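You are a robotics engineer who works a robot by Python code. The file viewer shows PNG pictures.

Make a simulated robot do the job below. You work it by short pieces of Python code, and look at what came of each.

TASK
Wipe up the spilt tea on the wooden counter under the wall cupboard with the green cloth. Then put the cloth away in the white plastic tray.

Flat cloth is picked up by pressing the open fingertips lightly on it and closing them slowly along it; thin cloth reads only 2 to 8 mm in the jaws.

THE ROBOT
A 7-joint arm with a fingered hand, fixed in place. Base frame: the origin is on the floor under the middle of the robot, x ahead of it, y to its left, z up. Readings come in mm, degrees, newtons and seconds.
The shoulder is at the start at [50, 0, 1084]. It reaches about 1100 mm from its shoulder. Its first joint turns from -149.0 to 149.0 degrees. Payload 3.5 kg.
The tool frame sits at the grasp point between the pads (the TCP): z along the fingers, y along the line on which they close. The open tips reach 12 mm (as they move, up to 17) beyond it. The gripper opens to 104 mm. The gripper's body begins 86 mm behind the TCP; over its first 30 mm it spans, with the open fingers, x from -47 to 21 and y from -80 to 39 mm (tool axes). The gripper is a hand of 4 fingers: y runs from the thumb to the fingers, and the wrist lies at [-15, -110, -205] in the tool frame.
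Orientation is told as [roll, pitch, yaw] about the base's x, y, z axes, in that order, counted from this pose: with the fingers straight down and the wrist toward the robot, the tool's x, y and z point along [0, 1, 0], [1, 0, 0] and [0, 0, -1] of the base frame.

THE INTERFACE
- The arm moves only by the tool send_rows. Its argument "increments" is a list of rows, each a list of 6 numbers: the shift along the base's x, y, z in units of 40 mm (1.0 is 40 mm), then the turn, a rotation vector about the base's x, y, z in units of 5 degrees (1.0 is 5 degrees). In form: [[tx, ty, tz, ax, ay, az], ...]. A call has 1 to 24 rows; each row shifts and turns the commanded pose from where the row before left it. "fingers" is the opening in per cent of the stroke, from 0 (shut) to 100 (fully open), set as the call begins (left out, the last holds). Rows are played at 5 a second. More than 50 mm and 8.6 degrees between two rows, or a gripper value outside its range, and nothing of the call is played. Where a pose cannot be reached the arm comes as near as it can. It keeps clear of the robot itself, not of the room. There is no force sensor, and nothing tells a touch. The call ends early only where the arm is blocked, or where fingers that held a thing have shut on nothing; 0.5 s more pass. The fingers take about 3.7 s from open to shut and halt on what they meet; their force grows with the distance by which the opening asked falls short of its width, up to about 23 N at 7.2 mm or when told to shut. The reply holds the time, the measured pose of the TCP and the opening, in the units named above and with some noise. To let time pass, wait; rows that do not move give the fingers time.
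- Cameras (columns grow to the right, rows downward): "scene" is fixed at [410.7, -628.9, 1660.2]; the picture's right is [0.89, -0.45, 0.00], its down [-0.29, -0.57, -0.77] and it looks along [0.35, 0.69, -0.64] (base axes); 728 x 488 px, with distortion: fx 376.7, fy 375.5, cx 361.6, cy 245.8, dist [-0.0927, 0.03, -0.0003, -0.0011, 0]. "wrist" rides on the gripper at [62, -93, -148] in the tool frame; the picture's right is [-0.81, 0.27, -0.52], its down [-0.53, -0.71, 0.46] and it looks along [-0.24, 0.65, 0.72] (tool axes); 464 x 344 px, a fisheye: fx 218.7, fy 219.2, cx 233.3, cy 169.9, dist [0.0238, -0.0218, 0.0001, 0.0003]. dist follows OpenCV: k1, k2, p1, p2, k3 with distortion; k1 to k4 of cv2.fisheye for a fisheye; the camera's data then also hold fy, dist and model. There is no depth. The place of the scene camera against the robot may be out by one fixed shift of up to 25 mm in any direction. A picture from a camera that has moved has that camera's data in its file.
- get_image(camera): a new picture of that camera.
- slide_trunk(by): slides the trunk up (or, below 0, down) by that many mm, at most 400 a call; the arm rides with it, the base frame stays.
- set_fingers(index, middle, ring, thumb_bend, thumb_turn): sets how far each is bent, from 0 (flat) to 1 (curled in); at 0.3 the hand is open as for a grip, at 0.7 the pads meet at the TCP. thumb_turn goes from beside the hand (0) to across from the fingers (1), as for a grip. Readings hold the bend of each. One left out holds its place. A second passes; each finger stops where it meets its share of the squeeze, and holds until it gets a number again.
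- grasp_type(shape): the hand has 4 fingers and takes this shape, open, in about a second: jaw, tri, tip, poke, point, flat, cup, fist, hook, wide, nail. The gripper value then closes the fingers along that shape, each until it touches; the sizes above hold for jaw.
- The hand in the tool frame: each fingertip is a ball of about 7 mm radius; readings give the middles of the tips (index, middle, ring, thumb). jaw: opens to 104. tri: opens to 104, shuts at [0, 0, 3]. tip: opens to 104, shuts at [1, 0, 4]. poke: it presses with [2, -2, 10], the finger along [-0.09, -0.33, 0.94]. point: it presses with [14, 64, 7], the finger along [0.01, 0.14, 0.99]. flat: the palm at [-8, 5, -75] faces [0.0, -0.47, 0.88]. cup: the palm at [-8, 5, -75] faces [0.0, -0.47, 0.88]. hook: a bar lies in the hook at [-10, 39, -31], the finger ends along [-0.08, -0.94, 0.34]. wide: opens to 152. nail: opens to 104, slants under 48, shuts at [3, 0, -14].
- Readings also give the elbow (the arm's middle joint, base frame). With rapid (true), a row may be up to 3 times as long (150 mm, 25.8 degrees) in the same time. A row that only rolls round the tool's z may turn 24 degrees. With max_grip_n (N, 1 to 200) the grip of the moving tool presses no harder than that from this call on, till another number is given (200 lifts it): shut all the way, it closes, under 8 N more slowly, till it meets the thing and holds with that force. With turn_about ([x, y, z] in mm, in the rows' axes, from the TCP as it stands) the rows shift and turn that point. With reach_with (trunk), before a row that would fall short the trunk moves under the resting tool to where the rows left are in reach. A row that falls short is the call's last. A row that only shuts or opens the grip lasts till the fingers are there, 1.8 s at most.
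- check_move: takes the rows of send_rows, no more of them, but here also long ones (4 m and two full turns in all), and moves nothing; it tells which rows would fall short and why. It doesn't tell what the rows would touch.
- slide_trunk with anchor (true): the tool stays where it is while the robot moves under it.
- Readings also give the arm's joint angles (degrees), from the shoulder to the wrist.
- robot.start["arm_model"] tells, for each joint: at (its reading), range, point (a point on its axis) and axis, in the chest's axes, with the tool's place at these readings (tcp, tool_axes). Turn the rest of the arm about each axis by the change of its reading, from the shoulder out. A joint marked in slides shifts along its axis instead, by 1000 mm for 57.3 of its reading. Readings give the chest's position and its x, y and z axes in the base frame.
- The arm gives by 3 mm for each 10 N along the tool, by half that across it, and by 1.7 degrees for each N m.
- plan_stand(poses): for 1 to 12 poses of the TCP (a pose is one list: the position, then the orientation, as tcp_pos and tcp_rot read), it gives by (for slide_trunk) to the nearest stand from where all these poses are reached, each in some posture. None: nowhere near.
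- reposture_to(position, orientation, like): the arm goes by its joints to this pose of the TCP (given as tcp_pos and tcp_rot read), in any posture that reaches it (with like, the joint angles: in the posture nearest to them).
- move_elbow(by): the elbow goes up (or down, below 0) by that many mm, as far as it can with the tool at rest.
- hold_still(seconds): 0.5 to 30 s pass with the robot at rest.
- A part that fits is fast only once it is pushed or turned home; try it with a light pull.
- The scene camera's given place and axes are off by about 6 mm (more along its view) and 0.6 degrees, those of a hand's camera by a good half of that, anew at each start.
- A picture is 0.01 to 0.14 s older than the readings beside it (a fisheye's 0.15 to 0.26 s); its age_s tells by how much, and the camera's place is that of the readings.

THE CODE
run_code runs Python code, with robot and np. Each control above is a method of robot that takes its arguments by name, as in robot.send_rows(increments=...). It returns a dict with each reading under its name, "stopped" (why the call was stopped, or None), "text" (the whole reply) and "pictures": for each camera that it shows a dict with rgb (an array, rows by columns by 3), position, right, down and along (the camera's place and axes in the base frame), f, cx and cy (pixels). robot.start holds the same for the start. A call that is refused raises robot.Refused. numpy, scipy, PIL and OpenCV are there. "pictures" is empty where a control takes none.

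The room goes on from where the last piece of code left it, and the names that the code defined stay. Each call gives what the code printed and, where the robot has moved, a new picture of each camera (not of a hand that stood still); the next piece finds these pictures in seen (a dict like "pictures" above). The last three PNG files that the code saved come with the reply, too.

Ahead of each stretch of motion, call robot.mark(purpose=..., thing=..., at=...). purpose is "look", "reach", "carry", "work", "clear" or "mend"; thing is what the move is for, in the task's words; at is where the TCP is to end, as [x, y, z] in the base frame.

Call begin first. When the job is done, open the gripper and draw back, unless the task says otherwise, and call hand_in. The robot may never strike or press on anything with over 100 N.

Request:
begin()

```text
The code runs in /workdir/runs/start0.
clock: 0.0
tcp_pos: [459.3, -330.3, 1270.6]
tcp_rot: [0.1, 0.0, 0.0]
opening: 103.6
shape: jaw
bend: [0.3, 0.3, 0.3, 0.3, 0.97]
fingertips: [[6.1, 57.9, 2.8], [-11.2, 59.2, 4.1], [-28.4, 59.1, 0.8], [-0.2, -59.0, 2.4]]
joint angles: [49.2, 130.7, 7.4, 4.2, 27.9, -102.9, -36.1]
elbow: [298.0, -288.9, 1411.1]
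trunk travel left (down, up): [-569.0, 141.0]
chest position: [-0.7, -0.0, 1083.2]
chest axes: [[1.0, -0.0002, 0.0006], [0.0002, 1.0, 0.0001], [-0.0006, -0.0001, 1.0]]
at 0 s; pictures: scene, wrist
```

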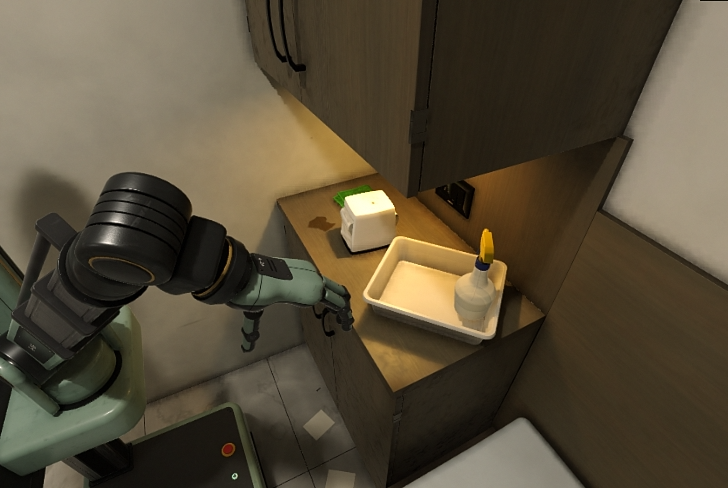

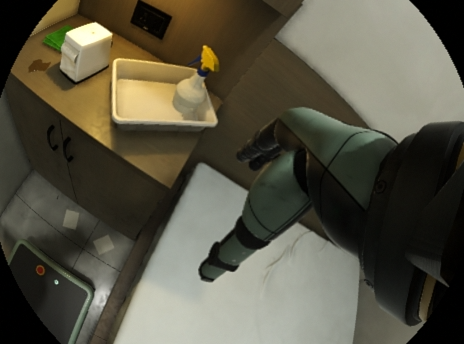

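```python
import cv2, json
from PIL import Image
S=robot.start
print({k:v for k,v in S.items() if k not in('pictures','text')})
for n,p in S['pictures'].items():
    print(n,{k:v for k,v in p.items() if k!='rgb'})
def crop(p,box,s,fn):
    im=Image.fromarray(np.asarray(p['rgb']).astype('uint8')).crop(box); im=im.resize((im.width*s,im.height*s),Image.BICUBIC); im.save(fn)
sc0=S['pictures']['scene']; w0=S['pictures']['wrist']
crop(sc0,(260,140,460,290),6,'a.png')
crop(w0,(0,0,240,200),5,'b.png')
crop(sc0,(220,0,728,440),2,'c.png')
```

```text
{'stopped': None, 'clock': 0.0, 'tcp_pos': [459.3, -330.3, 1270.6], 'tcp_rot': [0.1, 0.0, 0.0], 'opening': 103.6, 'shape': 'jaw', 'bend': [0.3, 0.3, 0.3, 0.3, 0.97], 'fingertips': [[6.1, 57.9, 2.8], [-11.2, 59.2, 4.1], [-28.4, 59.1, 0.8], [-0.2, -59.0, 2.4]], 'joint angles': [49.2, 130.7, 7.4, 4.2, 27.9, -102.9, -36.1], 'elbow': [298.0, -288.9, 1411.1], 'trunk travel left (down, up)': [-569.0, 141.0], 'chest position': [-0.7, -0.0, 1083.2], 'chest axes': [[1.0, -0.0002, 0.0006], [0.0002, 1.0, 0.0001], [-0.0006, -0.0001, 1.0]], 'arm_model': {'at': [49.22, 130.7, 7.4, 4.23, 27.86, -102.88, -36.07], 'range': [[-147.0, 147.0], [38.0, 138.0], [0.0, 14.0], [0.0, 14.0], [-164.0, 164.0], [-115.0, 115.0], [-172.0, 172.0]], 'point': [[50.6, 0.1, -129.4], [50.7, 0.1, 0.6], [253.5, -234.7, 267.4], [300.0, -288.6, 328.5], [300.0, -288.6, 328.5], [349.6, -346.0, 393.7], [388.6, -346.0, 341.8]], 'axis': [[-0.0006, -0.0001, -1.0], [-0.7572, -0.6532, 0.0006], [0.4956, -0.574, 0.6519], [0.4956, -0.574, 0.6519], [0.4956, -0.574, 0.6519], [-0.4706, -0.8083, -0.3539], [0.6012, -0.0002, -0.7991]], 'slides': [False, False, True, True, False, False, False], 'tcp': [459.9, -331.0, 188.4], 'tool_axes': [[0.0002, 1.0, -0.0001], [1.0, -0.0002, -0.0007], [-0.0007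, -0.0001, -1.0]]}}
scene {'position': array([ 410.7, -628.9, 1660.2]), 'right': array([ 0.8919, -0.4522,  0.    ]), 'down': array([-0.2893, -0.5705, -0.7687]), 'along': array([ 0.3476,  0.6856, -0.6397]), 'f': 376.7, 'cx': 361.6, 'cy': 245.8, 'fy': 375.5, 'dist': array([-0.0927,  0.03  , -0.0003, -0.0011,  0.    ]), 'model': 'radial', 'age_s': 0.098}
wrist {'position': array([ 365.2, -269.7, 1419.7]), 'right': array([ 0.2759, -0.8096,  0.5183]), 'down': array([-0.7135, -0.5338, -0.4539]), 'along': array([ 0.6441, -0.2445, -0.7249]), 'f': 218.7, 'cx': 233.3, 'cy': 169.9, 'fy': 219.2, 'dist': array([ 0.0238, -0.0218,  0.0001,  0.0003]), 'model': 'fisheye', 'age_s': 0.213}
at 0 s; pictures: a.png, b.png, c.png
```

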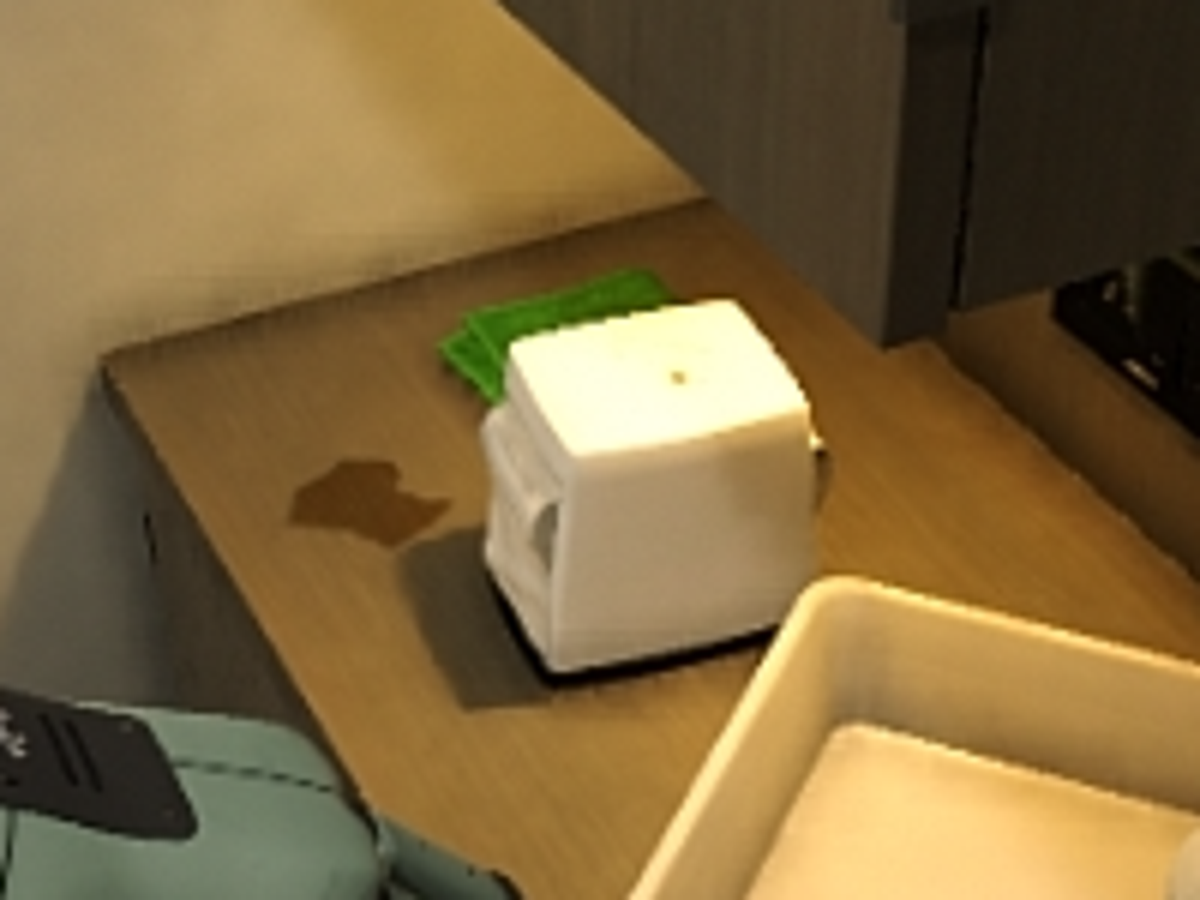

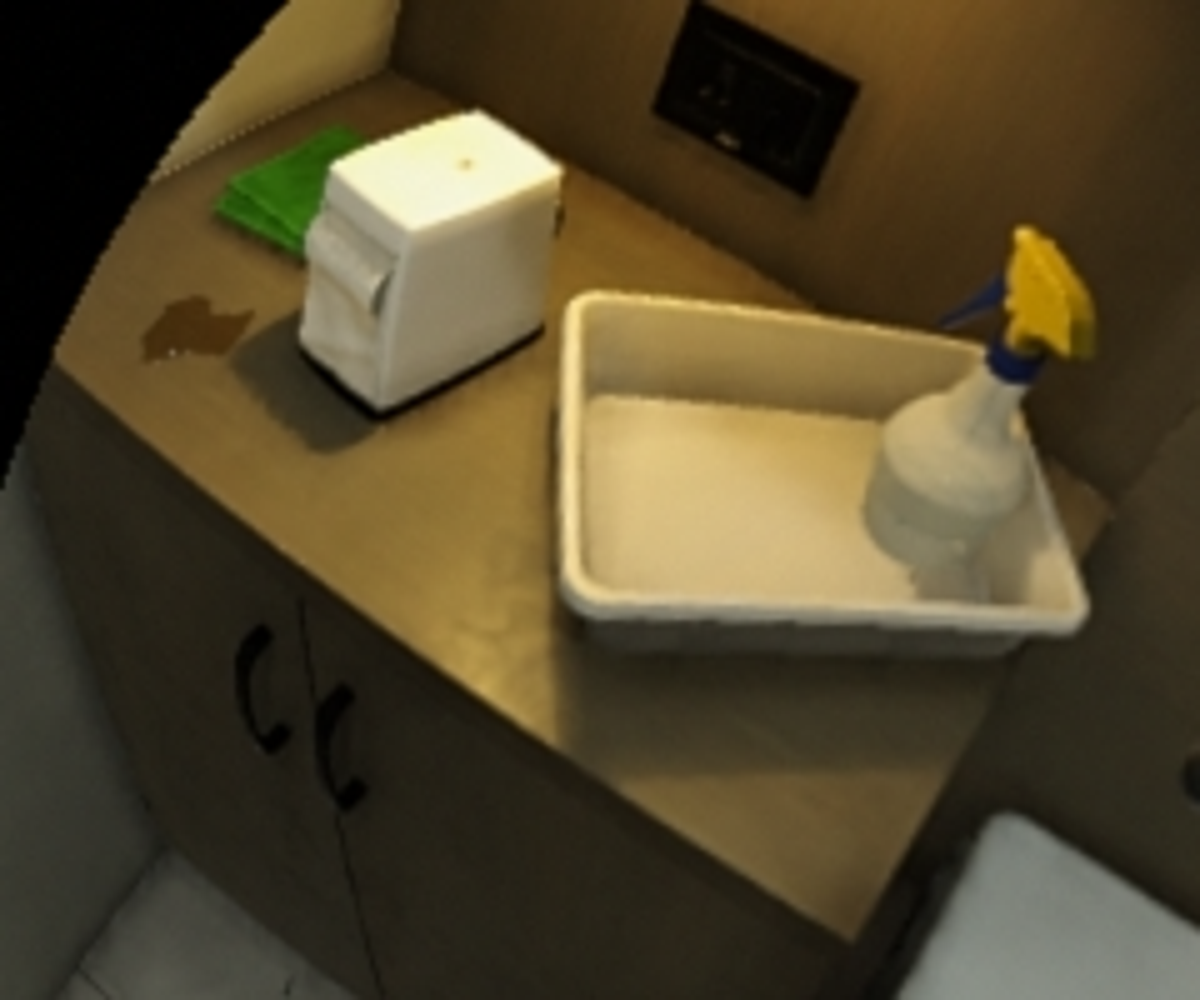

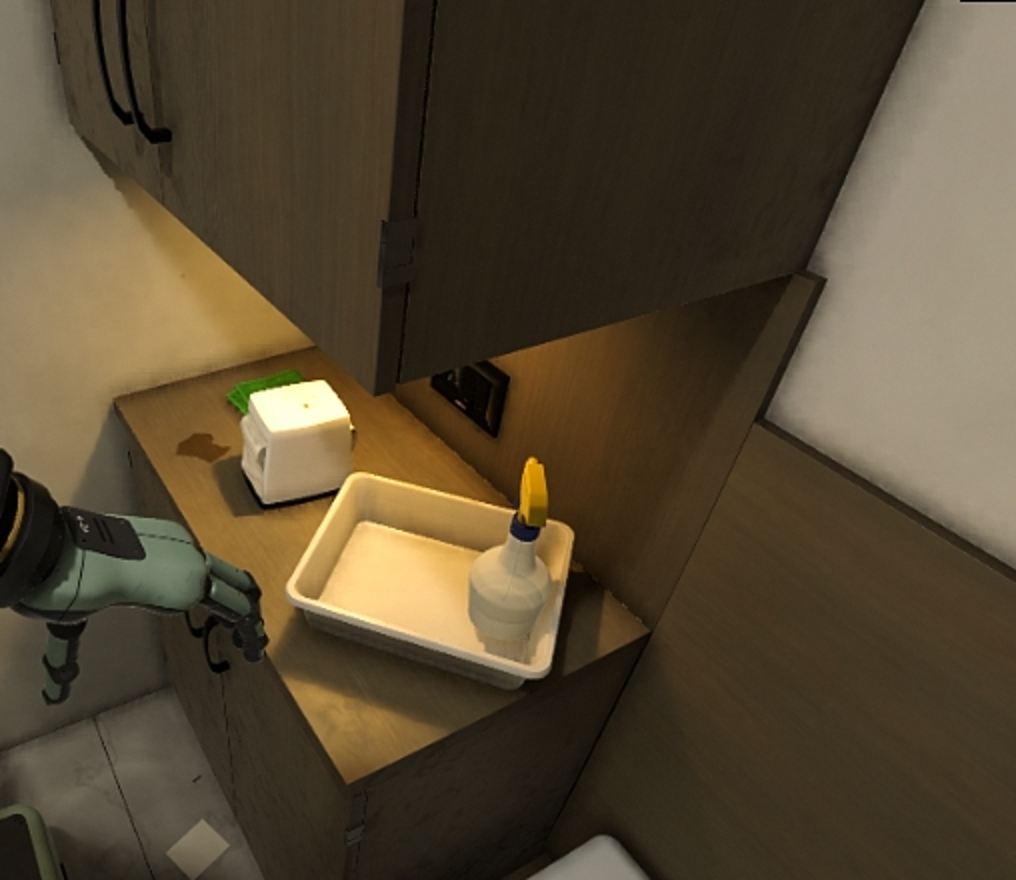

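```python
def ray(p,uv):
    K=np.array([[p['f'],0,p['cx']],[0,p['fy'],p['cy']],[0,0,1.]])
    pt=np.array([[uv]],float)
    if p['model']=='fisheye':
        x=(uv[0]-p['cx'])/p['f']; y=(uv[1]-p['cy'])/p['fy']; td=np.hypot(x,y); k=p['dist']; t=td
        for i in range(30):
            f=t*(1+k[0]*t**2+k[1]*t**4+k[2]*t**6+k[3]*t**8)-td
            t-=f/(1+3*k[0]*t**2+5*k[1]*t**4+7*k[2]*t**6+9*k[3]*t**8)
        v=np.array([np.sin(t)*x/td,np.sin(t)*y/td,np.cos(t)])
    else:
        n=cv2.undistortPointsIter(pt,K,np.array(p['dist']),None,None,(3,100,1e-9))[0,0]; v=np.array([n[0],n[1],1])
    d=v[0]*p['right']+v[1]*p['down']+v[2]*p['along']
    return np.array(p['position'],float),d/np.linalg.norm(d)
def proj(p,P):
    P=np.atleast_2d(np.array(P,float))-p['position']
    c=np.stack([P@p['right'],P@p['down'],P@p['along']],1)
    K=np.array([[p['f'],0,p['cx']],[0,p['fy'],p['cy']],[0,0,1.]])
    if p['model']=='fisheye':
        r=np.hypot(c[:,0],c[:,1]); t=np.arctan2(r,c[:,2]); k=p['dist']
        td=t*(1+k[0]*t**2+k[1]*t**4+k[2]*t**6+k[3]*t**8)
        return np.stack([p['cx']+p['f']*td*c[:,0]/r,p['cy']+p['fy']*td*c[:,1]/r],1)
    return cv2.projectPoints(c,np.zeros(3),np.zeros(3),K,np.array(p['dist']))[0][:,0]
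def tri(*rs):
    A=np.zeros((3,3));b=np.zeros(3)
    for o,d in rs:
        M=np.eye(3)-np.outer(d,d);A+=M;b+=M@o
    P=np.linalg.solve(A,b)
    return P.round(1),[round(float(np.linalg.norm(np.cross(P-o,d))),1) for o,d in rs]
def onz(p,uv,z):
    o,d=ray(p,uv); return (o+d*(z-o[2])/d[2]).round(1)
def un(x,y,box,s): return ((x+.5)/s-.5+box[0],(y+.5)/s-.5+box[1])
A=lambda x,y:un(x,y,(260,140),6); B=lambda x,y:un(x,y,(0,0),5); C=lambda x,y:un(x,y,(220,0),2)
prs={'counter near corner':(C(348,784),B(852,940)),'counter far back':(A(708,198),B(392,68)),'counter near back':(C(650,632),B(1113,512)),
'spill tip':(A(452,503),B(255,314)),'spill left':(A(290,519),B(143,360)),'spill bottom':(A(390,548),B(222,357)),
'cloth c':(A(438,347),B(215,208)),'cloth c2':(A(466,318),B(230,181)),'cloth far':(A(648,268),B(345,126)),
'box dot':(A(678,377),B(465,163)),'box bottom':(A(553,685),B(377,420)),'box top near':(A(575,455),B(410,230)),'box top left':(A(512,345),B(330,165)),'box top far':(A(733,300),B(478,111)),'box top right':(A(806,402),B(560,170)),
'tray rim1':(C(357,474),B(580,293)),'tray rim2':(C(288,596),B(568,603)),'tray rim3':(C(546,676),B(1085,627)),'tray floor':(C(362,521),B(595,398)),'spray top':(C(533,459),B(1023,229)),
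'socket':(C(497,438),B(808,198))}
for k,(a,b) in prs.items(): print(k,*tri(ray(sc0,a),ray(w0,b)))
```

```text
counter near corner [ 654.1 -294.5  904.2] [6.0, 6.0]
counter far back [1045.8  484.5  950.9] [7.7, 7.7]
counter near back [1119.9 -293.4  893.9] [7.8, 7.8]
spill tip [799.1 340.7 882.7] [9.5, 9.5]
spill left [714.3 380.7 874.2] [8.7, 8.7]
spill bottom [751.  318.3 883. ] [8.7, 8.7]
cloth c [858.5 493.7 886. ] [8.5, 8.5]
cloth c2 [885.8 511.2 891.6] [7.2, 7.2]
cloth far [1012.1  501.9  897.7] [8.9, 8.9]
box dot [ 866.8  196.5 1036.3] [6.7, 6.7]
box bottom [777.4 164.5 891.1] [7.9, 7.9]
box top near [ 794.6  166.8 1030.3] [6.7, 6.7]
box top left [ 812.2  274.8 1026.3] [6.8, 6.8]
box top far [ 930.9  253.7 1031.8] [7.2, 7.2]
box top right [ 913.4  150.5 1034.1] [7.2, 7.2]
tray rim1 [901.5  99.2 962.7] [5.7, 5.7]
tray rim2 [697.5 -69.4 959.8] [7.5, 7.5]
tray rim3 [ 897.  -314.6  965.9] [7.4, 7.4]
tray floor [888.8  58.6 903.6] [7.9, 7.9]
spray top [ 989.7 -138.9 1122.3] [5.6, 5.6]
socket [1134.1   63.1  976.1] [6.2, 6.2]
at 0 s; pictures: none, as the robot has not moved
```

```python
from scipy.spatial.transform import Rotation as Rot
R0=np.array([[0,1,0],[1,0,0],[0,0,-1.]]).T
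def Rm(rpy): return Rot.from_euler('xyz',rpy,degrees=True).as_matrix()@R0
def tips(r): return np.array(r['tcp_pos'])+np.array(r['fingertips'])@Rm(r['tcp_rot']).T
print(tips(S)); print(proj(sc0,tips(S))); print(proj(w0,tips(S)))
def onplane(p,uv,ax,val):
    o,d=ray(p,uv); return (o+d*(val-o[ax])/d[ax]).round(1)
for uv in [C(376,395),C(398,384),C(805,270),C(650,632),C(348,784)]: print(onplane(sc0,uv,1,-294))
def draw(p,pts,box,s,fn,gain=1):
    im=Image.fromarray(np.clip(np.asarray(p['rgb'])*float(gain),0,255).astype('uint8')).crop(box); im=np.array(im.resize((im.width*s,im.height*s),Image.BICUBIC))
    if len(pts):
      for u,v in proj(p,pts):
        cv2.circle(im,(int((u-box[0]+.5)*s),int((v-box[1]+.5)*s)),3,(255,0,0),-1)
    Image.fromarray(im).save(fn)
draw(sc0,tips(S),(220,240,380,370),7,'a.png',1.8)
draw(w0,tips(S),(180,100,340,300),5,'b.png',1.8)
for z in (890,900):
  print([onz(sc0,u,z) for u in (A(103,360),A(708,198),C(348,784),C(650,632))])
```

```text
[[ 517.2        -324.19512237 1267.81065077]
 [ 518.5        -341.4928271  1266.48045857]
 [ 518.4        -358.69856048 1269.75043389]
 [ 400.3        -330.49581091 1268.19965459]]
[[329.26919555 318.78040297]
 [335.51281217 328.38293473]
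 [340.86035956 336.54124233]
 [243.18652457 355.46348747]]
[[240.53720073 159.59100294]
 [253.4515078  168.44787942]
 [267.95505988 175.8417975 ]
 [206.42622304 274.48573134]]
[ 646.1 -294.  1403.3]
[ 662.4 -294.  1407. ]
[1092.1 -294.  1408.5]
[1114.7 -294.   909.2]
[ 657.9 -294.   910.5]
[array([667.3, 585.4, 890. ]), array([1106.8,  595.7,  890. ]), array([ 664.6, -284.8,  890. ]), array([1132.7, -285.4,  890. ])]
[array([664. , 569.6, 900. ]), array([1097.8,  579.8,  900. ]), array([ 661.3, -289.3,  900. ]), array([1123.3, -289.9,  900. ])]
at 0 s; pictures: a.png, b.png
```

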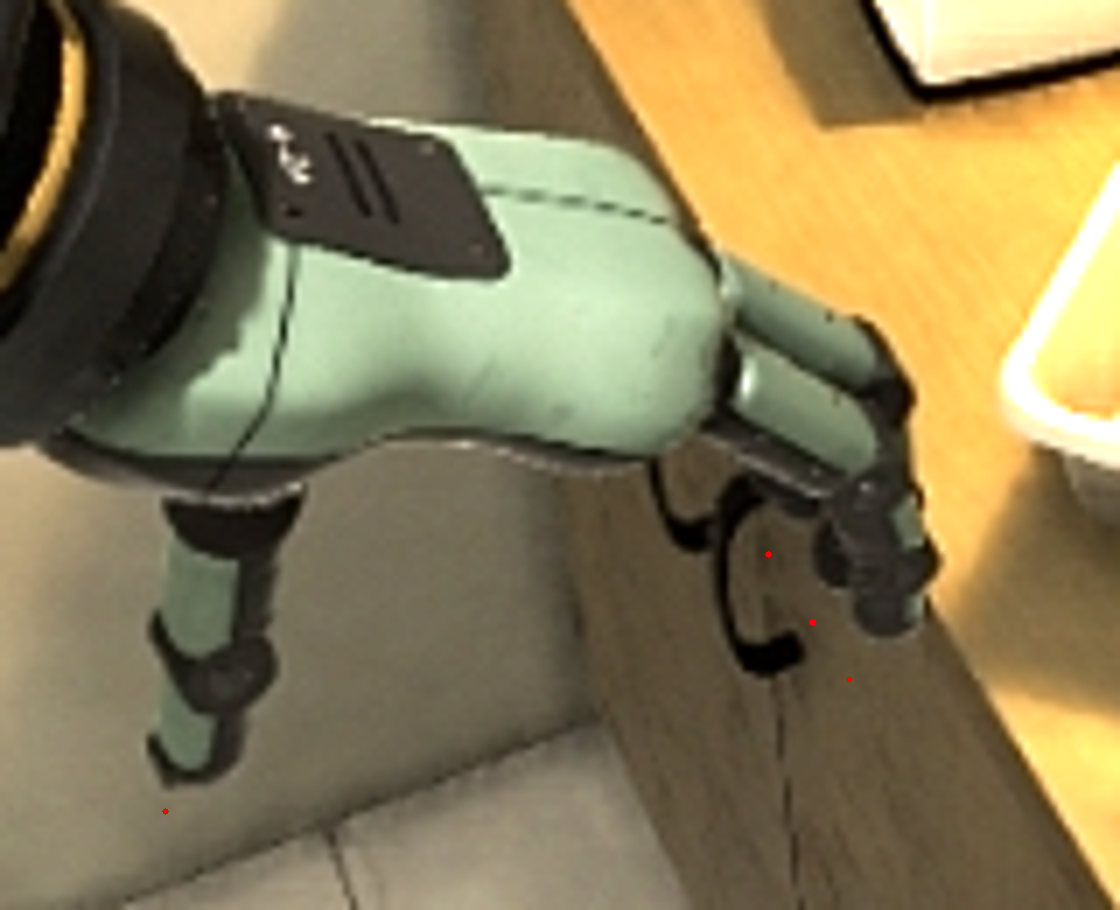

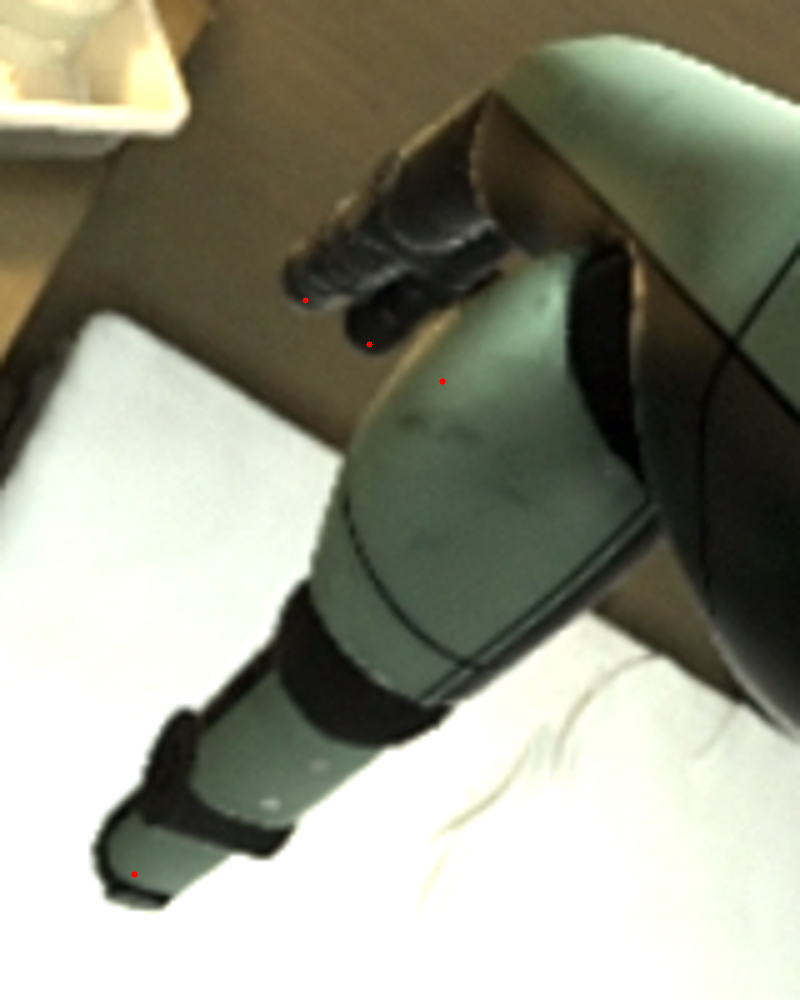

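```python
from scipy.interpolate import CubicSpline, PchipInterpolator
cmd={'p':np.array([459.3,-330.3,1270.6]),'R':Rot.from_euler('xyz',[0,0,0],degrees=True)}
def E(r): return Rot.from_euler('xyz',r,degrees=True)
def plan(wps,step=38,rstep=6,ease=True,start=None,n=None):
    st=start or cmd
    P=[st['p']]+[np.array(w[0],float) for w in wps]
    Rs=[st['R']]
    for w in wps: Rs.append(Rs[-1] if w[1] is None else (w[1] if isinstance(w[1],Rot) else E(w[1])))
    V=[(r*st['R'].inv()).as_rotvec(degrees=True) for r in Rs]
    X=np.hstack([np.array(P)/step,np.array(V)/rstep])
    dist=lambda D:np.maximum(np.linalg.norm(D[:,:3],axis=1),np.linalg.norm(D[:,3:],axis=1))
    s=np.r_[0,np.cumsum(dist(np.diff(X,axis=0)))]
    f=PchipInterpolator(s,X); ss=np.linspace(0,s[-1],600); XX=f(ss)
    L=np.r_[0,np.cumsum(dist(np.diff(XX,axis=0)))]
    if n is None: n=max(2,int(np.ceil(L[-1]+(1.7 if ease else 0))))
    w=np.ones(n)
    if ease and n>=4: w[0]=w[-1]=.4; w[1]=w[-2]=.75
    t=np.r_[0,np.cumsum(w)]/w.sum()*L[-1]
    Y=f(np.interp(t,L,ss)); Pp=Y[:,:3]*step; RR=[Rot.from_rotvec(v*rstep,degrees=True)*st['R'] for v in Y[:,3:]]
    rows=[[float(x) for x in np.r_[(Pp[i+1]-Pp[i])/40,(RR[i+1]*RR[i].inv()).as_rotvec(degrees=True)/5]] for i in range(n)]
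    return rows,{'p':Pp[-1],'R':RR[-1]}
def show(r):
    print({k:r[k] for k in ('stopped','clock','tcp_pos','tcp_rot','opening','bend','fingertips','joint angles','chest position') if k in r})
def go(wps,fingers=None,grip=None,**kw):
    global last
    rows,end=plan(wps,**kw)
    for i in range(0,len(rows),24):
        a={}
        if fingers is not None and i==0: a['fingers']=fingers
        if grip is not None and i==0: a['max_grip_n']=grip
        last=robot.send_rows(increments=rows[i:i+24],**a)
        if last['stopped']:
            print(last['text']); cmd['p']=np.array(last['tcp_pos']); cmd['R']=E(last['tcp_rot']); return last
    cmd.update(end); print('rows',len(rows),'cmd',cmd['p'].round(1)); show(last); return last
rows,e1=plan([([660,290,1110],[0,0,25])],step=45)
print(len(rows)); print(robot.check_move(increments=rows)['text'])
for tgt,rp in [([930,450,900],[0,0,25]),([930,450,900],[0,0,0]),([950,460,900],[0,0,25])]:
    rows,e=plan([([660,290,1110],[0,0,25]),(tgt,rp)],n=20)
    print(robot.check_move(increments=rows)['text'])
```

```text
17
every row is in reach
fingertips at the last pose, as now bent (base frame): [[709.0, 318.0, 1108.0], [717.0, 303.0, 1107.0], [725.0, 288.0, 1111.0], [606.0, 264.0, 1109.0]]
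would fall short: row 20 (row 20: joint 3, 4 at its end (1 is at the shoulder); short by 5.0 mm and 0.0 degrees; no clear posture reaches the last pose from here; it does with the tool turned by [13.0, -27.0, 0.0] degrees about the base axes; with reach_with the robot looks for a place from which the rows are in reach)
fingertips at the last pose, as now bent (base frame): [[980.0, 479.0, 898.0], [988.0, 464.0, 897.0], [995.0, 448.0, 901.0], [876.0, 424.0, 899.0]]
would fall short: row 20 (row 20: joint 3, 4 at its end (1 is at the shoulder); short by 13.0 mm and 1.0 degrees; no clear posture reaches the last pose from here; it does with the tool turned by [21.0, -21.0, 0.0] degrees about the base axes; with reach_with the robot looks for a place from which the rows are in reach)
fingertips at the last pose, as now bent (base frame): [[988.0, 455.0, 898.0], [989.0, 438.0, 897.0], [989.0, 421.0, 901.0], [871.0, 449.0, 899.0]]
would fall short: row 19, 20 (row 19: joint 3, 4 at its end (1 is at the shoulder); short by 10.0 mm and 0.0 degrees; no clear posture reaches the last pose from here; with reach_with the robot looks for a place from which the rows are in reach)
fingertips at the last pose, as now bent (base frame): [[1000.0, 489.0, 899.0], [1008.0, 474.0, 898.0], [1015.0, 459.0, 902.0], [896.0, 434.0, 900.0]]
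at 0 s; pictures: scene, wrist
```

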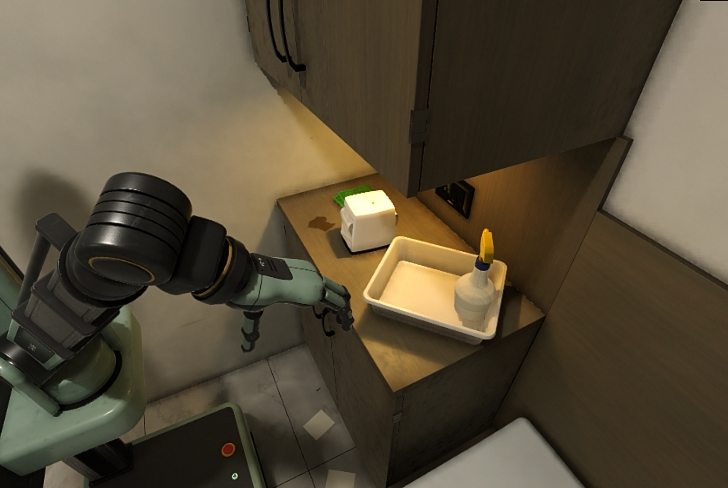

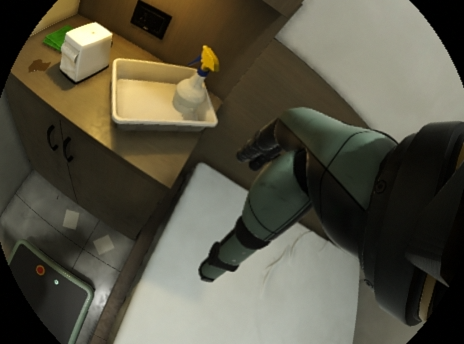

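```python
robot.mark(purpose='reach',thing='green cloth',at=[680,300,1100])
r1=go([([680,300,1100],[0,0,22])],step=46)
```

```text
rows 17 cmd [ 680.  300. 1100.]
{'stopped': None, 'clock': 4.8, 'tcp_pos': [678.1, 298.9, 1101.7], 'tcp_rot': [0.0, 0.0, 22.0], 'opening': 103.6, 'bend': [0.3, 0.3, 0.3, 0.3, 0.97], 'fingertips': [[6.1, 57.9, 2.8], [-11.2, 59.2, 4.1], [-28.4, 59.1, 0.8], [-0.2, -59.0, 2.4]], 'joint angles': [-24.5, 110.9, 7.8, 5.1, -1.5, -73.9, 2.4], 'chest position': [-1.5, -0.0, 1084.1]}
at 5 s; pictures: scene, wrist
```

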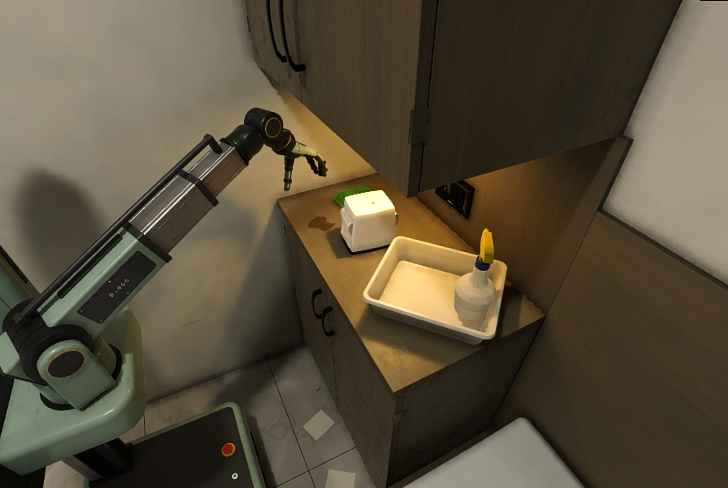

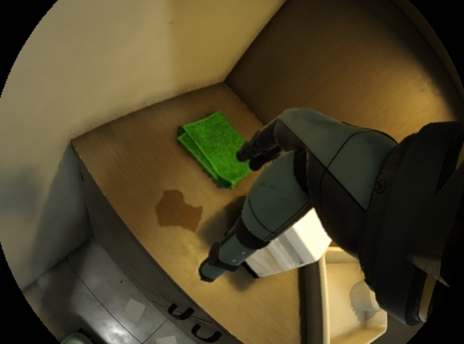

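```python
w1=seen['wrist']; sc1=seen['scene']
print({k:v for k,v in w1.items() if k!='rgb'})
crop(w1,(140,90,280,240),7,'a.png')
crop(w1,(60,60,400,344),3,'b.png')
draw(sc1,tips(r1),(260,130,350,210),10,'c.png',1.3)
```

```text
{'position': array([ 567.7,  321.9, 1249.7]), 'right': array([ 0.5584, -0.6493,  0.5164]), 'down': array([-0.4608, -0.7603, -0.4578]), 'along': array([ 0.6899,  0.0177, -0.7238]), 'f': 218.7, 'cx': 233.3, 'cy': 169.9, 'fy': 219.2, 'dist': array([ 0.0238, -0.0218,  0.0001,  0.0003]), 'model': 'fisheye', 'age_s': 0.217}
at 5 s; pictures: a.png, b.png, c.png
```

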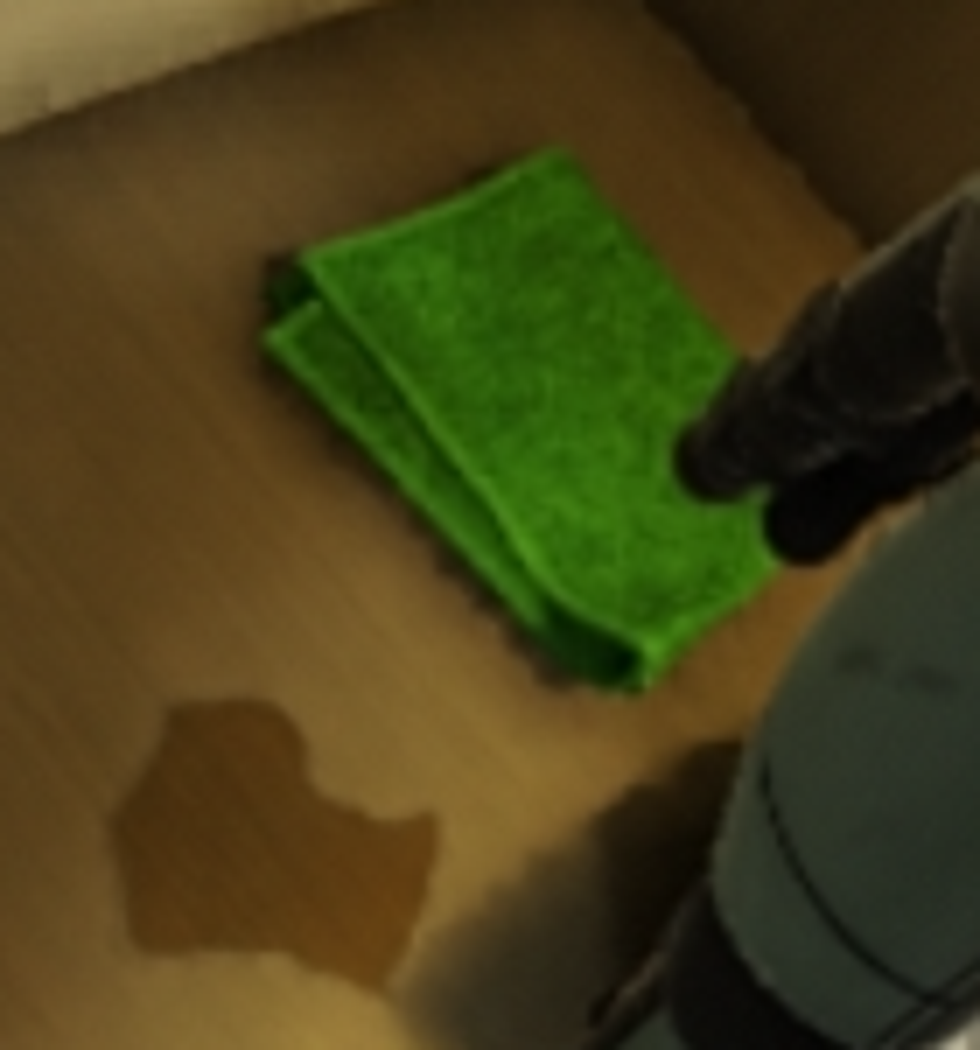

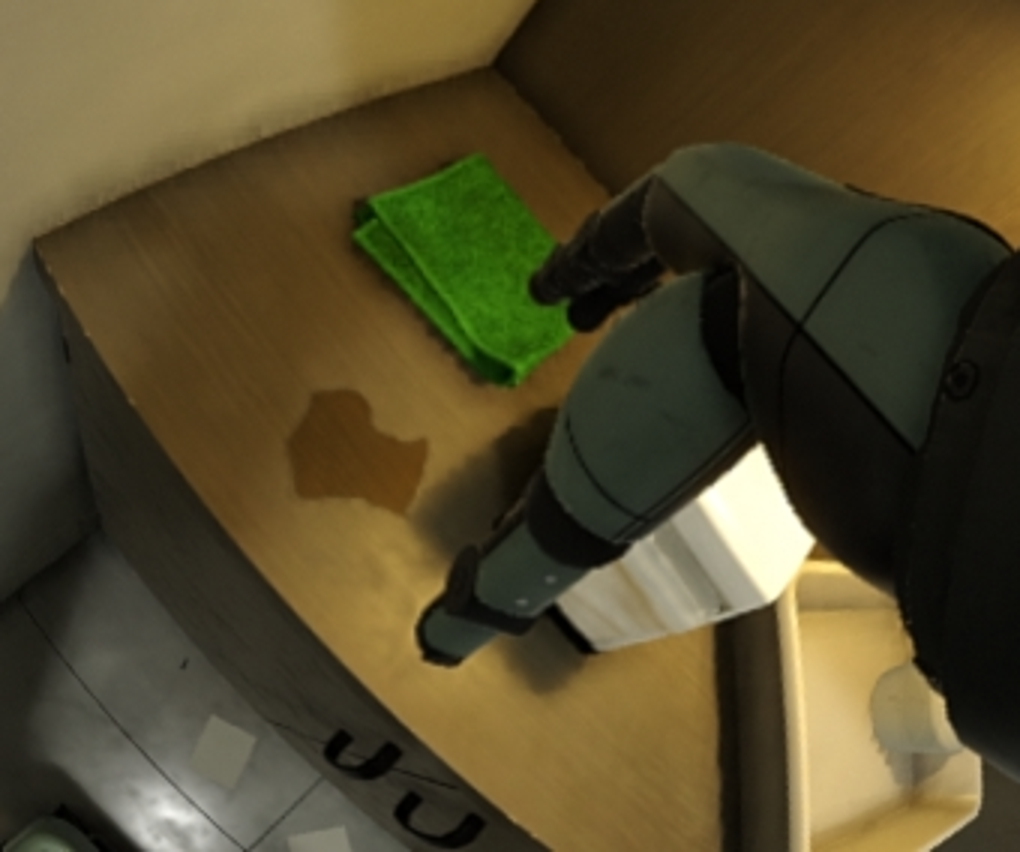

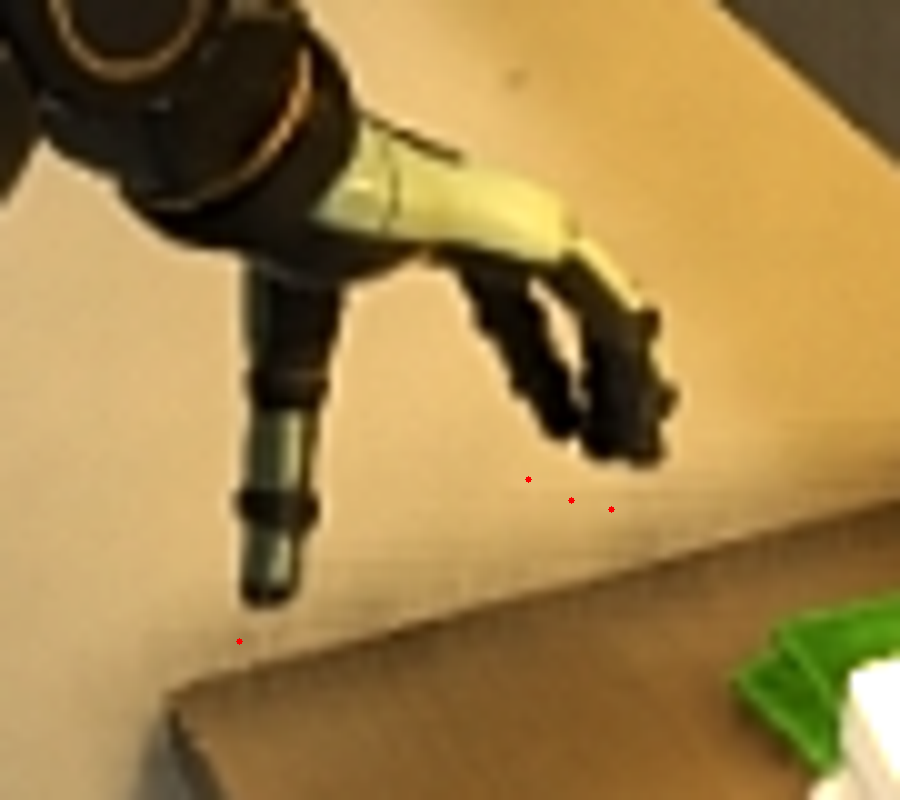

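```python
from scipy.optimize import least_squares
D=lambda x,y:un(x,y,(140,90),7); F=lambda x,y:un(x,y,(60,60),3); G=lambda x,y:un(x,y,(260,130),10); H=lambda x,y:un(x,y,(220,240),7); I=lambda x,y:un(x,y,(180,100),5)
views={'s':sc0,'w0':w0,'w1':w1}
obs={k:{'s':a,'w0':b} for k,(a,b) in prs.items()}
del obs['counter far back']['s']
obs['counter far back']['w1']=F(493,66)
obs['counter far front']={'s':A(103,358),'w1':F(34,241)}
obs['spill tip']['w1']=D(436,812); obs['spill left']['w1']=D(135,952); obs['spill bottom']['w1']=D(385,994)
obs['cloth c']['w1']=D(262,342); obs['cloth c2']['w1']=D(303,255); obs['cloth far']['w1']=D(565,148)
obs['box bottom']['w1']=F(590,656); obs['tray rim2']['w1']=None; del obs['tray rim2']['w1']
obs['box top right']['w1']=F(813,540)
flat=['counter near corner','counter far back','counter near back','counter far front','spill tip','spill left','spill bottom']
known=[('s',tips(S)[3],H(185,752)),('s',tips(S)[2],H(888,606)),('s',tips(r1)[3],G(268,584)),('s',tips(r1)[0],G(561,419)),('s',tips(r1)[2],G(642,448)),
('w0',tips(S)[0],I(312,283)),('w0',tips(S)[1],I(373,327))]
def corr(p,x):
    q=dict(p); M=np.stack([p['right'],p['down'],p['along']],1)
    M2=M@Rot.from_rotvec(x[3:6],degrees=True).as_matrix()
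    q['position']=p['position']+M@x[:3]; q['right'],q['down'],q['along']=M2.T
    return q
def BA():
    global xs,xw,PT,ZC
    names=list(obs); P0=np.array([tri(*[ray(views[v],uv) for v,uv in obs[k].items()])[0] for k in names])
    def res(x):
        V={n:corr(p,x[:6] if n[0]=='s' else x[6:12]) for n,p in views.items()}; P=x[13:].reshape(-1,3); r=[]
        for k,Pk in zip(names,P):
            for v,uv in obs[k].items(): r+=list((proj(V[v],Pk)[0]-uv)/.6)
            if k in flat: r.append((Pk[2]-x[12])/.5)
        for v,Pk,uv in known: r+=list((proj(V[v],Pk)[0]-uv)/(1 if v=='s' else 2))
        r+=list(x[:3]/14)+list(x[3:6]/.5)+list(x[6:9]/2.5)+list(x[9:12]/.3)
        return np.array(r)
    o=least_squares(res,np.r_[np.zeros(12),895,P0.ravel()],loss='soft_l1')
    x=o.x; xs=x[:6]; xw=x[6:12]; ZC=x[12]; PT=dict(zip(names,x[13:].reshape(-1,3)))
    sd=np.sqrt(np.diag(np.linalg.inv(o.jac.T@o.jac)))
    print('cost',o.cost,len(o.fun),'xs',xs.round(2),'xw',xw.round(2),'Z',ZC,sd[12])
    for k in names: print(k,PT[k].round(1))
BA()
W1=corr(w1,xw)
print('cloth',[onz(W1,D(*u),ZC+h) for u,h in [((262,342),3),((303,255),12),((565,148),10),((655,645),15),((640,692),3),((785,565),10),((740,360),10)]])
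spill=np.array([onz(W1,D(*u),ZC) for u in [(170,706),(265,697),(300,730),(312,785),(375,818),(436,812),(430,870),(385,994),(280,955),(135,952),(108,822)]]); print(spill)
```

```text
cost 56.19228013496843 137 xs [-3.71 12.68  8.53 -0.19 -0.36  0.15] xw [-0.27  1.86  0.5  -0.11 -0.21  0.03] Z 898.3448966413144 2.387133343734959
counter near corner [ 646.3 -295.7  898.4]
counter far back [1107.4  553.6  898.3]
counter near back [1095.5 -296.   898.3]
spill tip [777.6 315.4 898.3]
spill left [688.9 337.3 898.4]
spill bottom [731.  290.2 898.4]
cloth c [827.7 450.6 907.1]
cloth c2 [854.6 466.9 913.2]
cloth far [976.2 461.3 916.8]
box dot [ 840.6  171.6 1046.2]
box bottom [756.9 144.8 903. ]
box top near [ 772.2  144.2 1039.8]
box top left [ 785.4  242.4 1040.1]
box top far [ 900.8  225.3 1042.8]
box top right [ 882.8  123.3 1029.9]
tray rim1 [878.   82.7 970.4]
tray rim2 [686.4 -74.8 958.9]
tray rim3 [ 881.1 -316.5  966.6]
tray floor [868.7  46.5 909.7]
spray top [ 966.8 -146.8 1122.6]
socket [1102.6   47.5  982.7]
counter far front [645.9 552.  898.3]
cloth [array([831.9, 452.7, 901.3]), array([857.9, 468.4, 910.3]), array([987.3, 465.2, 908.3]), array([861.9, 310.9, 913.3]), array([856.1, 303.1, 901.3]), array([931.6, 302. , 908.3]), array([982.5, 365.2, 908.3])]
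[[737.5 379.7 898.3]
 [760.6 367.3 898.3]
 [762.5 354.9 898.3]
 [754.8 341.8 898.3]
 [762.8 325.  898.3]
 [778.1 315.8 898.3]
 [765.2 305.4 898.3]
 [731.9 289.9 898.3]
 [717.2 314.3 898.3]
 [688.8 337.  898.3]
 [704.6 365.4 898.3]]
at 5 s; pictures: none, as the robot has not moved
```

```python
robot.mark(purpose='reach',thing='green cloth',at=[908,383,965])
r2=go([([830,368,1025],[0,0,8]),([908,383,965],[0,0,0])],fingers=78,step=36)
w2=robot.get_image(camera='wrist')['pictures']['wrist']; sc2=robot.get_image(camera='scene')['pictures']['scene']
crop(w2,(80,90,320,344),4,'a.png')
draw(corr(sc2,xs),tips(r2),(300,140,420,240),8,'c.png',1)
```

```text
rows 10 cmd [908. 383. 965.]
{'stopped': None, 'clock': 7.4, 'tcp_pos': [905.3, 382.4, 965.5], 'tcp_rot': [-0.1, 0.1, -0.1], 'opening': 81.4, 'bend': [0.39, 0.39, 0.39, 0.38, 0.99], 'fingertips': [[5.7, 47.6, 4.6], [-10.9, 47.7, 4.2], [-26.7, 47.7, 0.7], [-0.2, -49.2, 3.2]], 'joint angles': [-26.1, 96.0, 13.6, 11.3, -17.3, -63.1, 29.5], 'chest position': [-1.2, 0.1, 1084.1]}
at 7 s; pictures: scene, wrist, a.png, c.png
```

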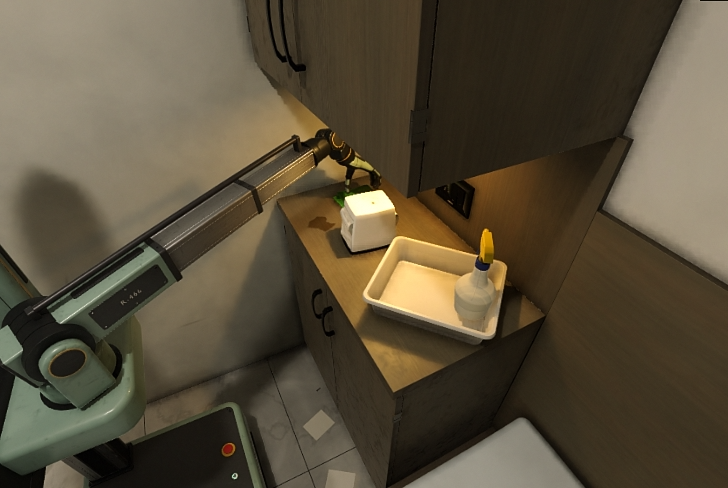

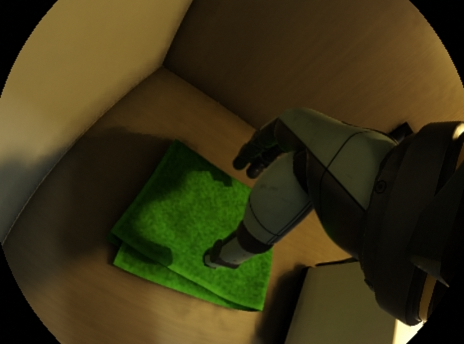

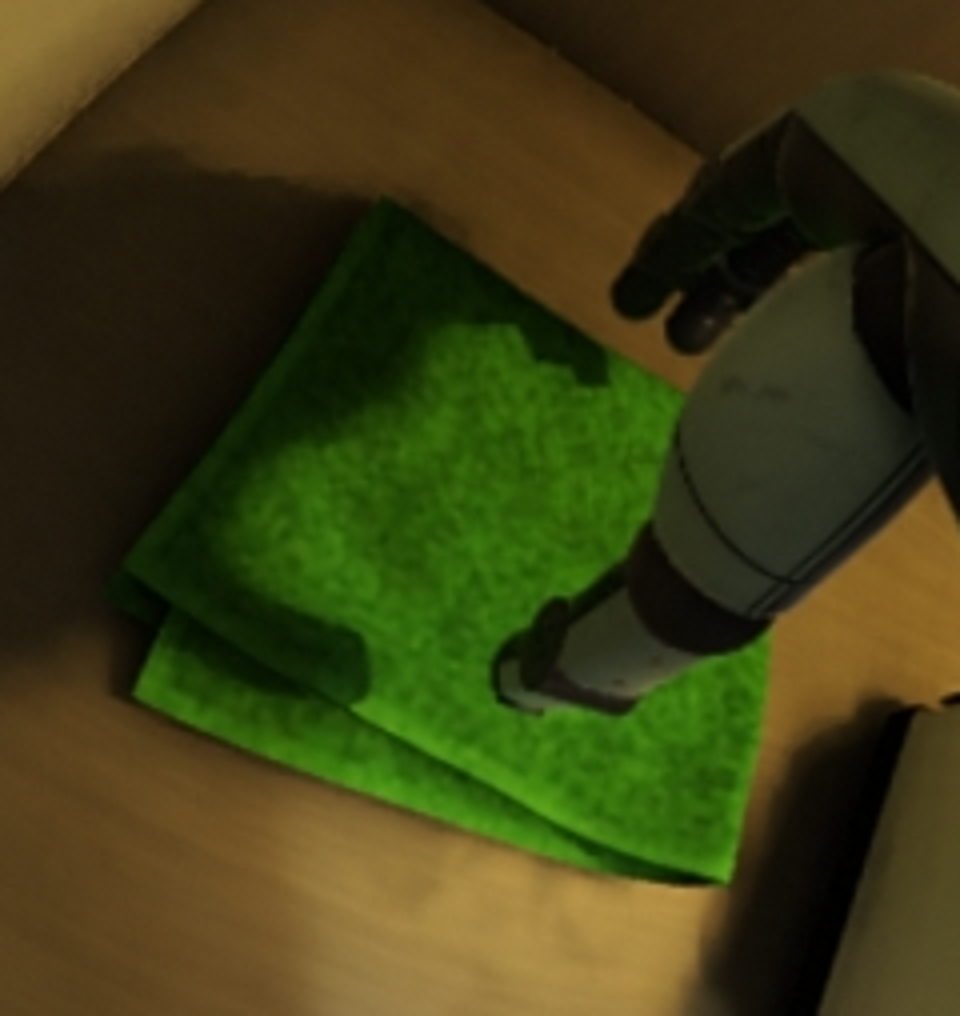

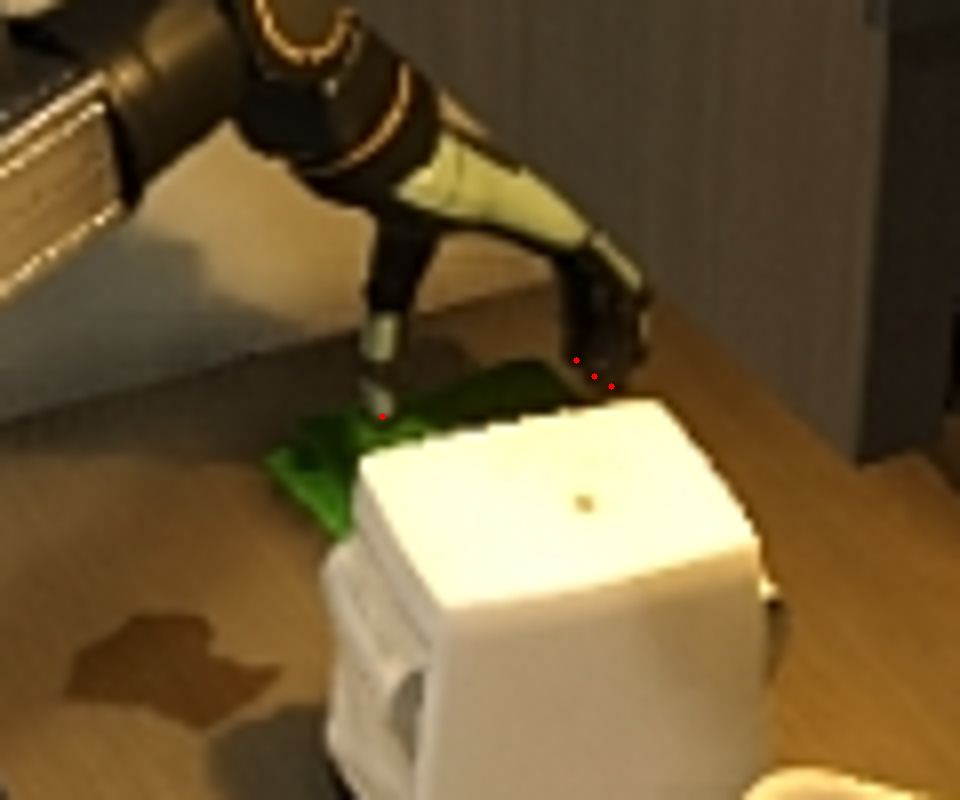

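```python
J=lambda x,y:un(x,y,(80,90),4)
views['w2']=w2; print(w2['position'])
obs['cloth c']['w2']=J(132,695); obs['cloth c2']['w2']=J(124,566); obs['cloth far']['w2']=J(384,196); obs['counter far back']['w2']=(163,65.5)
obs['cloth fold']={'w1':D(655,645),'w2':J(727,880)}
BA()
def top(p,z,x0=620,x1=1060,y0=180,y1=560,s=2.4,gain=1.6,pts=()):
    X,Y=np.meshgrid(np.arange(x1,x0,-1/s),np.arange(y1,y0,-1/s),indexing='ij')
    uv=proj(p,np.stack([X.ravel(),Y.ravel(),np.full(X.size,z)],1)).astype('float32').reshape(*X.shape,2)
    im=cv2.remap(np.asarray(p['rgb']).astype('uint8'),uv[...,0],uv[...,1],cv2.INTER_CUBIC)
    im=(255*(im/255.)**(1/gain)).astype('uint8')
    for x in range(int(np.ceil(x0/50))*50,x1,50):
        for y in range(int(np.ceil(y0/50))*50,y1,50): cv2.drawMarker(im,(int((y1-y)*s),int((x1-x)*s)),(255,255,255),0,8,1)
        cv2.putText(im,str(x),(2,int((x1-x)*s)),0,.5,(0,255,255),1)
    for y in range(int(np.ceil(y0/50))*50,y1,50): cv2.putText(im,str(y),(int((y1-y)*s)-14,14),0,.5,(0,255,255),1)
    for q in pts: cv2.circle(im,(int((y1-q[1])*s),int((x1-q[0])*s)),2,(255,0,0),-1)
    return im
Image.fromarray(top(corr(w2,xw),912,gain=2)).save('a.png'); Image.fromarray(top(corr(w1,xw),ZC)).save('b.png')
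```

```text
[ 813.7  443.8 1113.6]
cost 62.40173732142678 149 xs [-1.27 12.03  7.33 -0.29 -0.57  0.44] xw [-0.57  1.86 -3.   -0.42 -0.13  0.08] Z 899.2037855734101 2.3933928010296683
counter near corner [ 643.  -296.8  899.2]
counter far back [1103.9  548.   899.2]
counter near back [1089.5 -298.6  899.2]
spill tip [774.8 313.5 899.1]
spill left [686.1 335.9 899.3]
spill bottom [728.1 288.5 899.2]
cloth c [824.6 446.7 909.4]
cloth c2 [848.1 461.1 917. ]
cloth far [972.3 456.2 919.4]
box dot [ 838.6  170.  1046.3]
box bottom [753.5 142.5 904.4]
box top near [ 770.5  143.3 1039.7]
box top left [ 783.5  240.7 1040.4]
box top far [ 898.3  222.8 1043. ]
box top right [ 881.   122.4 1031.6]
tray rim1 [875.   80.5 970.8]
tray rim2 [684.3 -75.2 958.6]
tray rim3 [ 877.4 -318.3  967.1]
tray floor [865.   44.1 910.7]
spray top [ 964.5 -148.7 1122. ]
socket [1097.7   43.7  983.2]
counter far front [643.5 551.2 899.2]
cloth fold [835.9 309.7 940.8]
at 7 s; pictures: a.png, b.png
```

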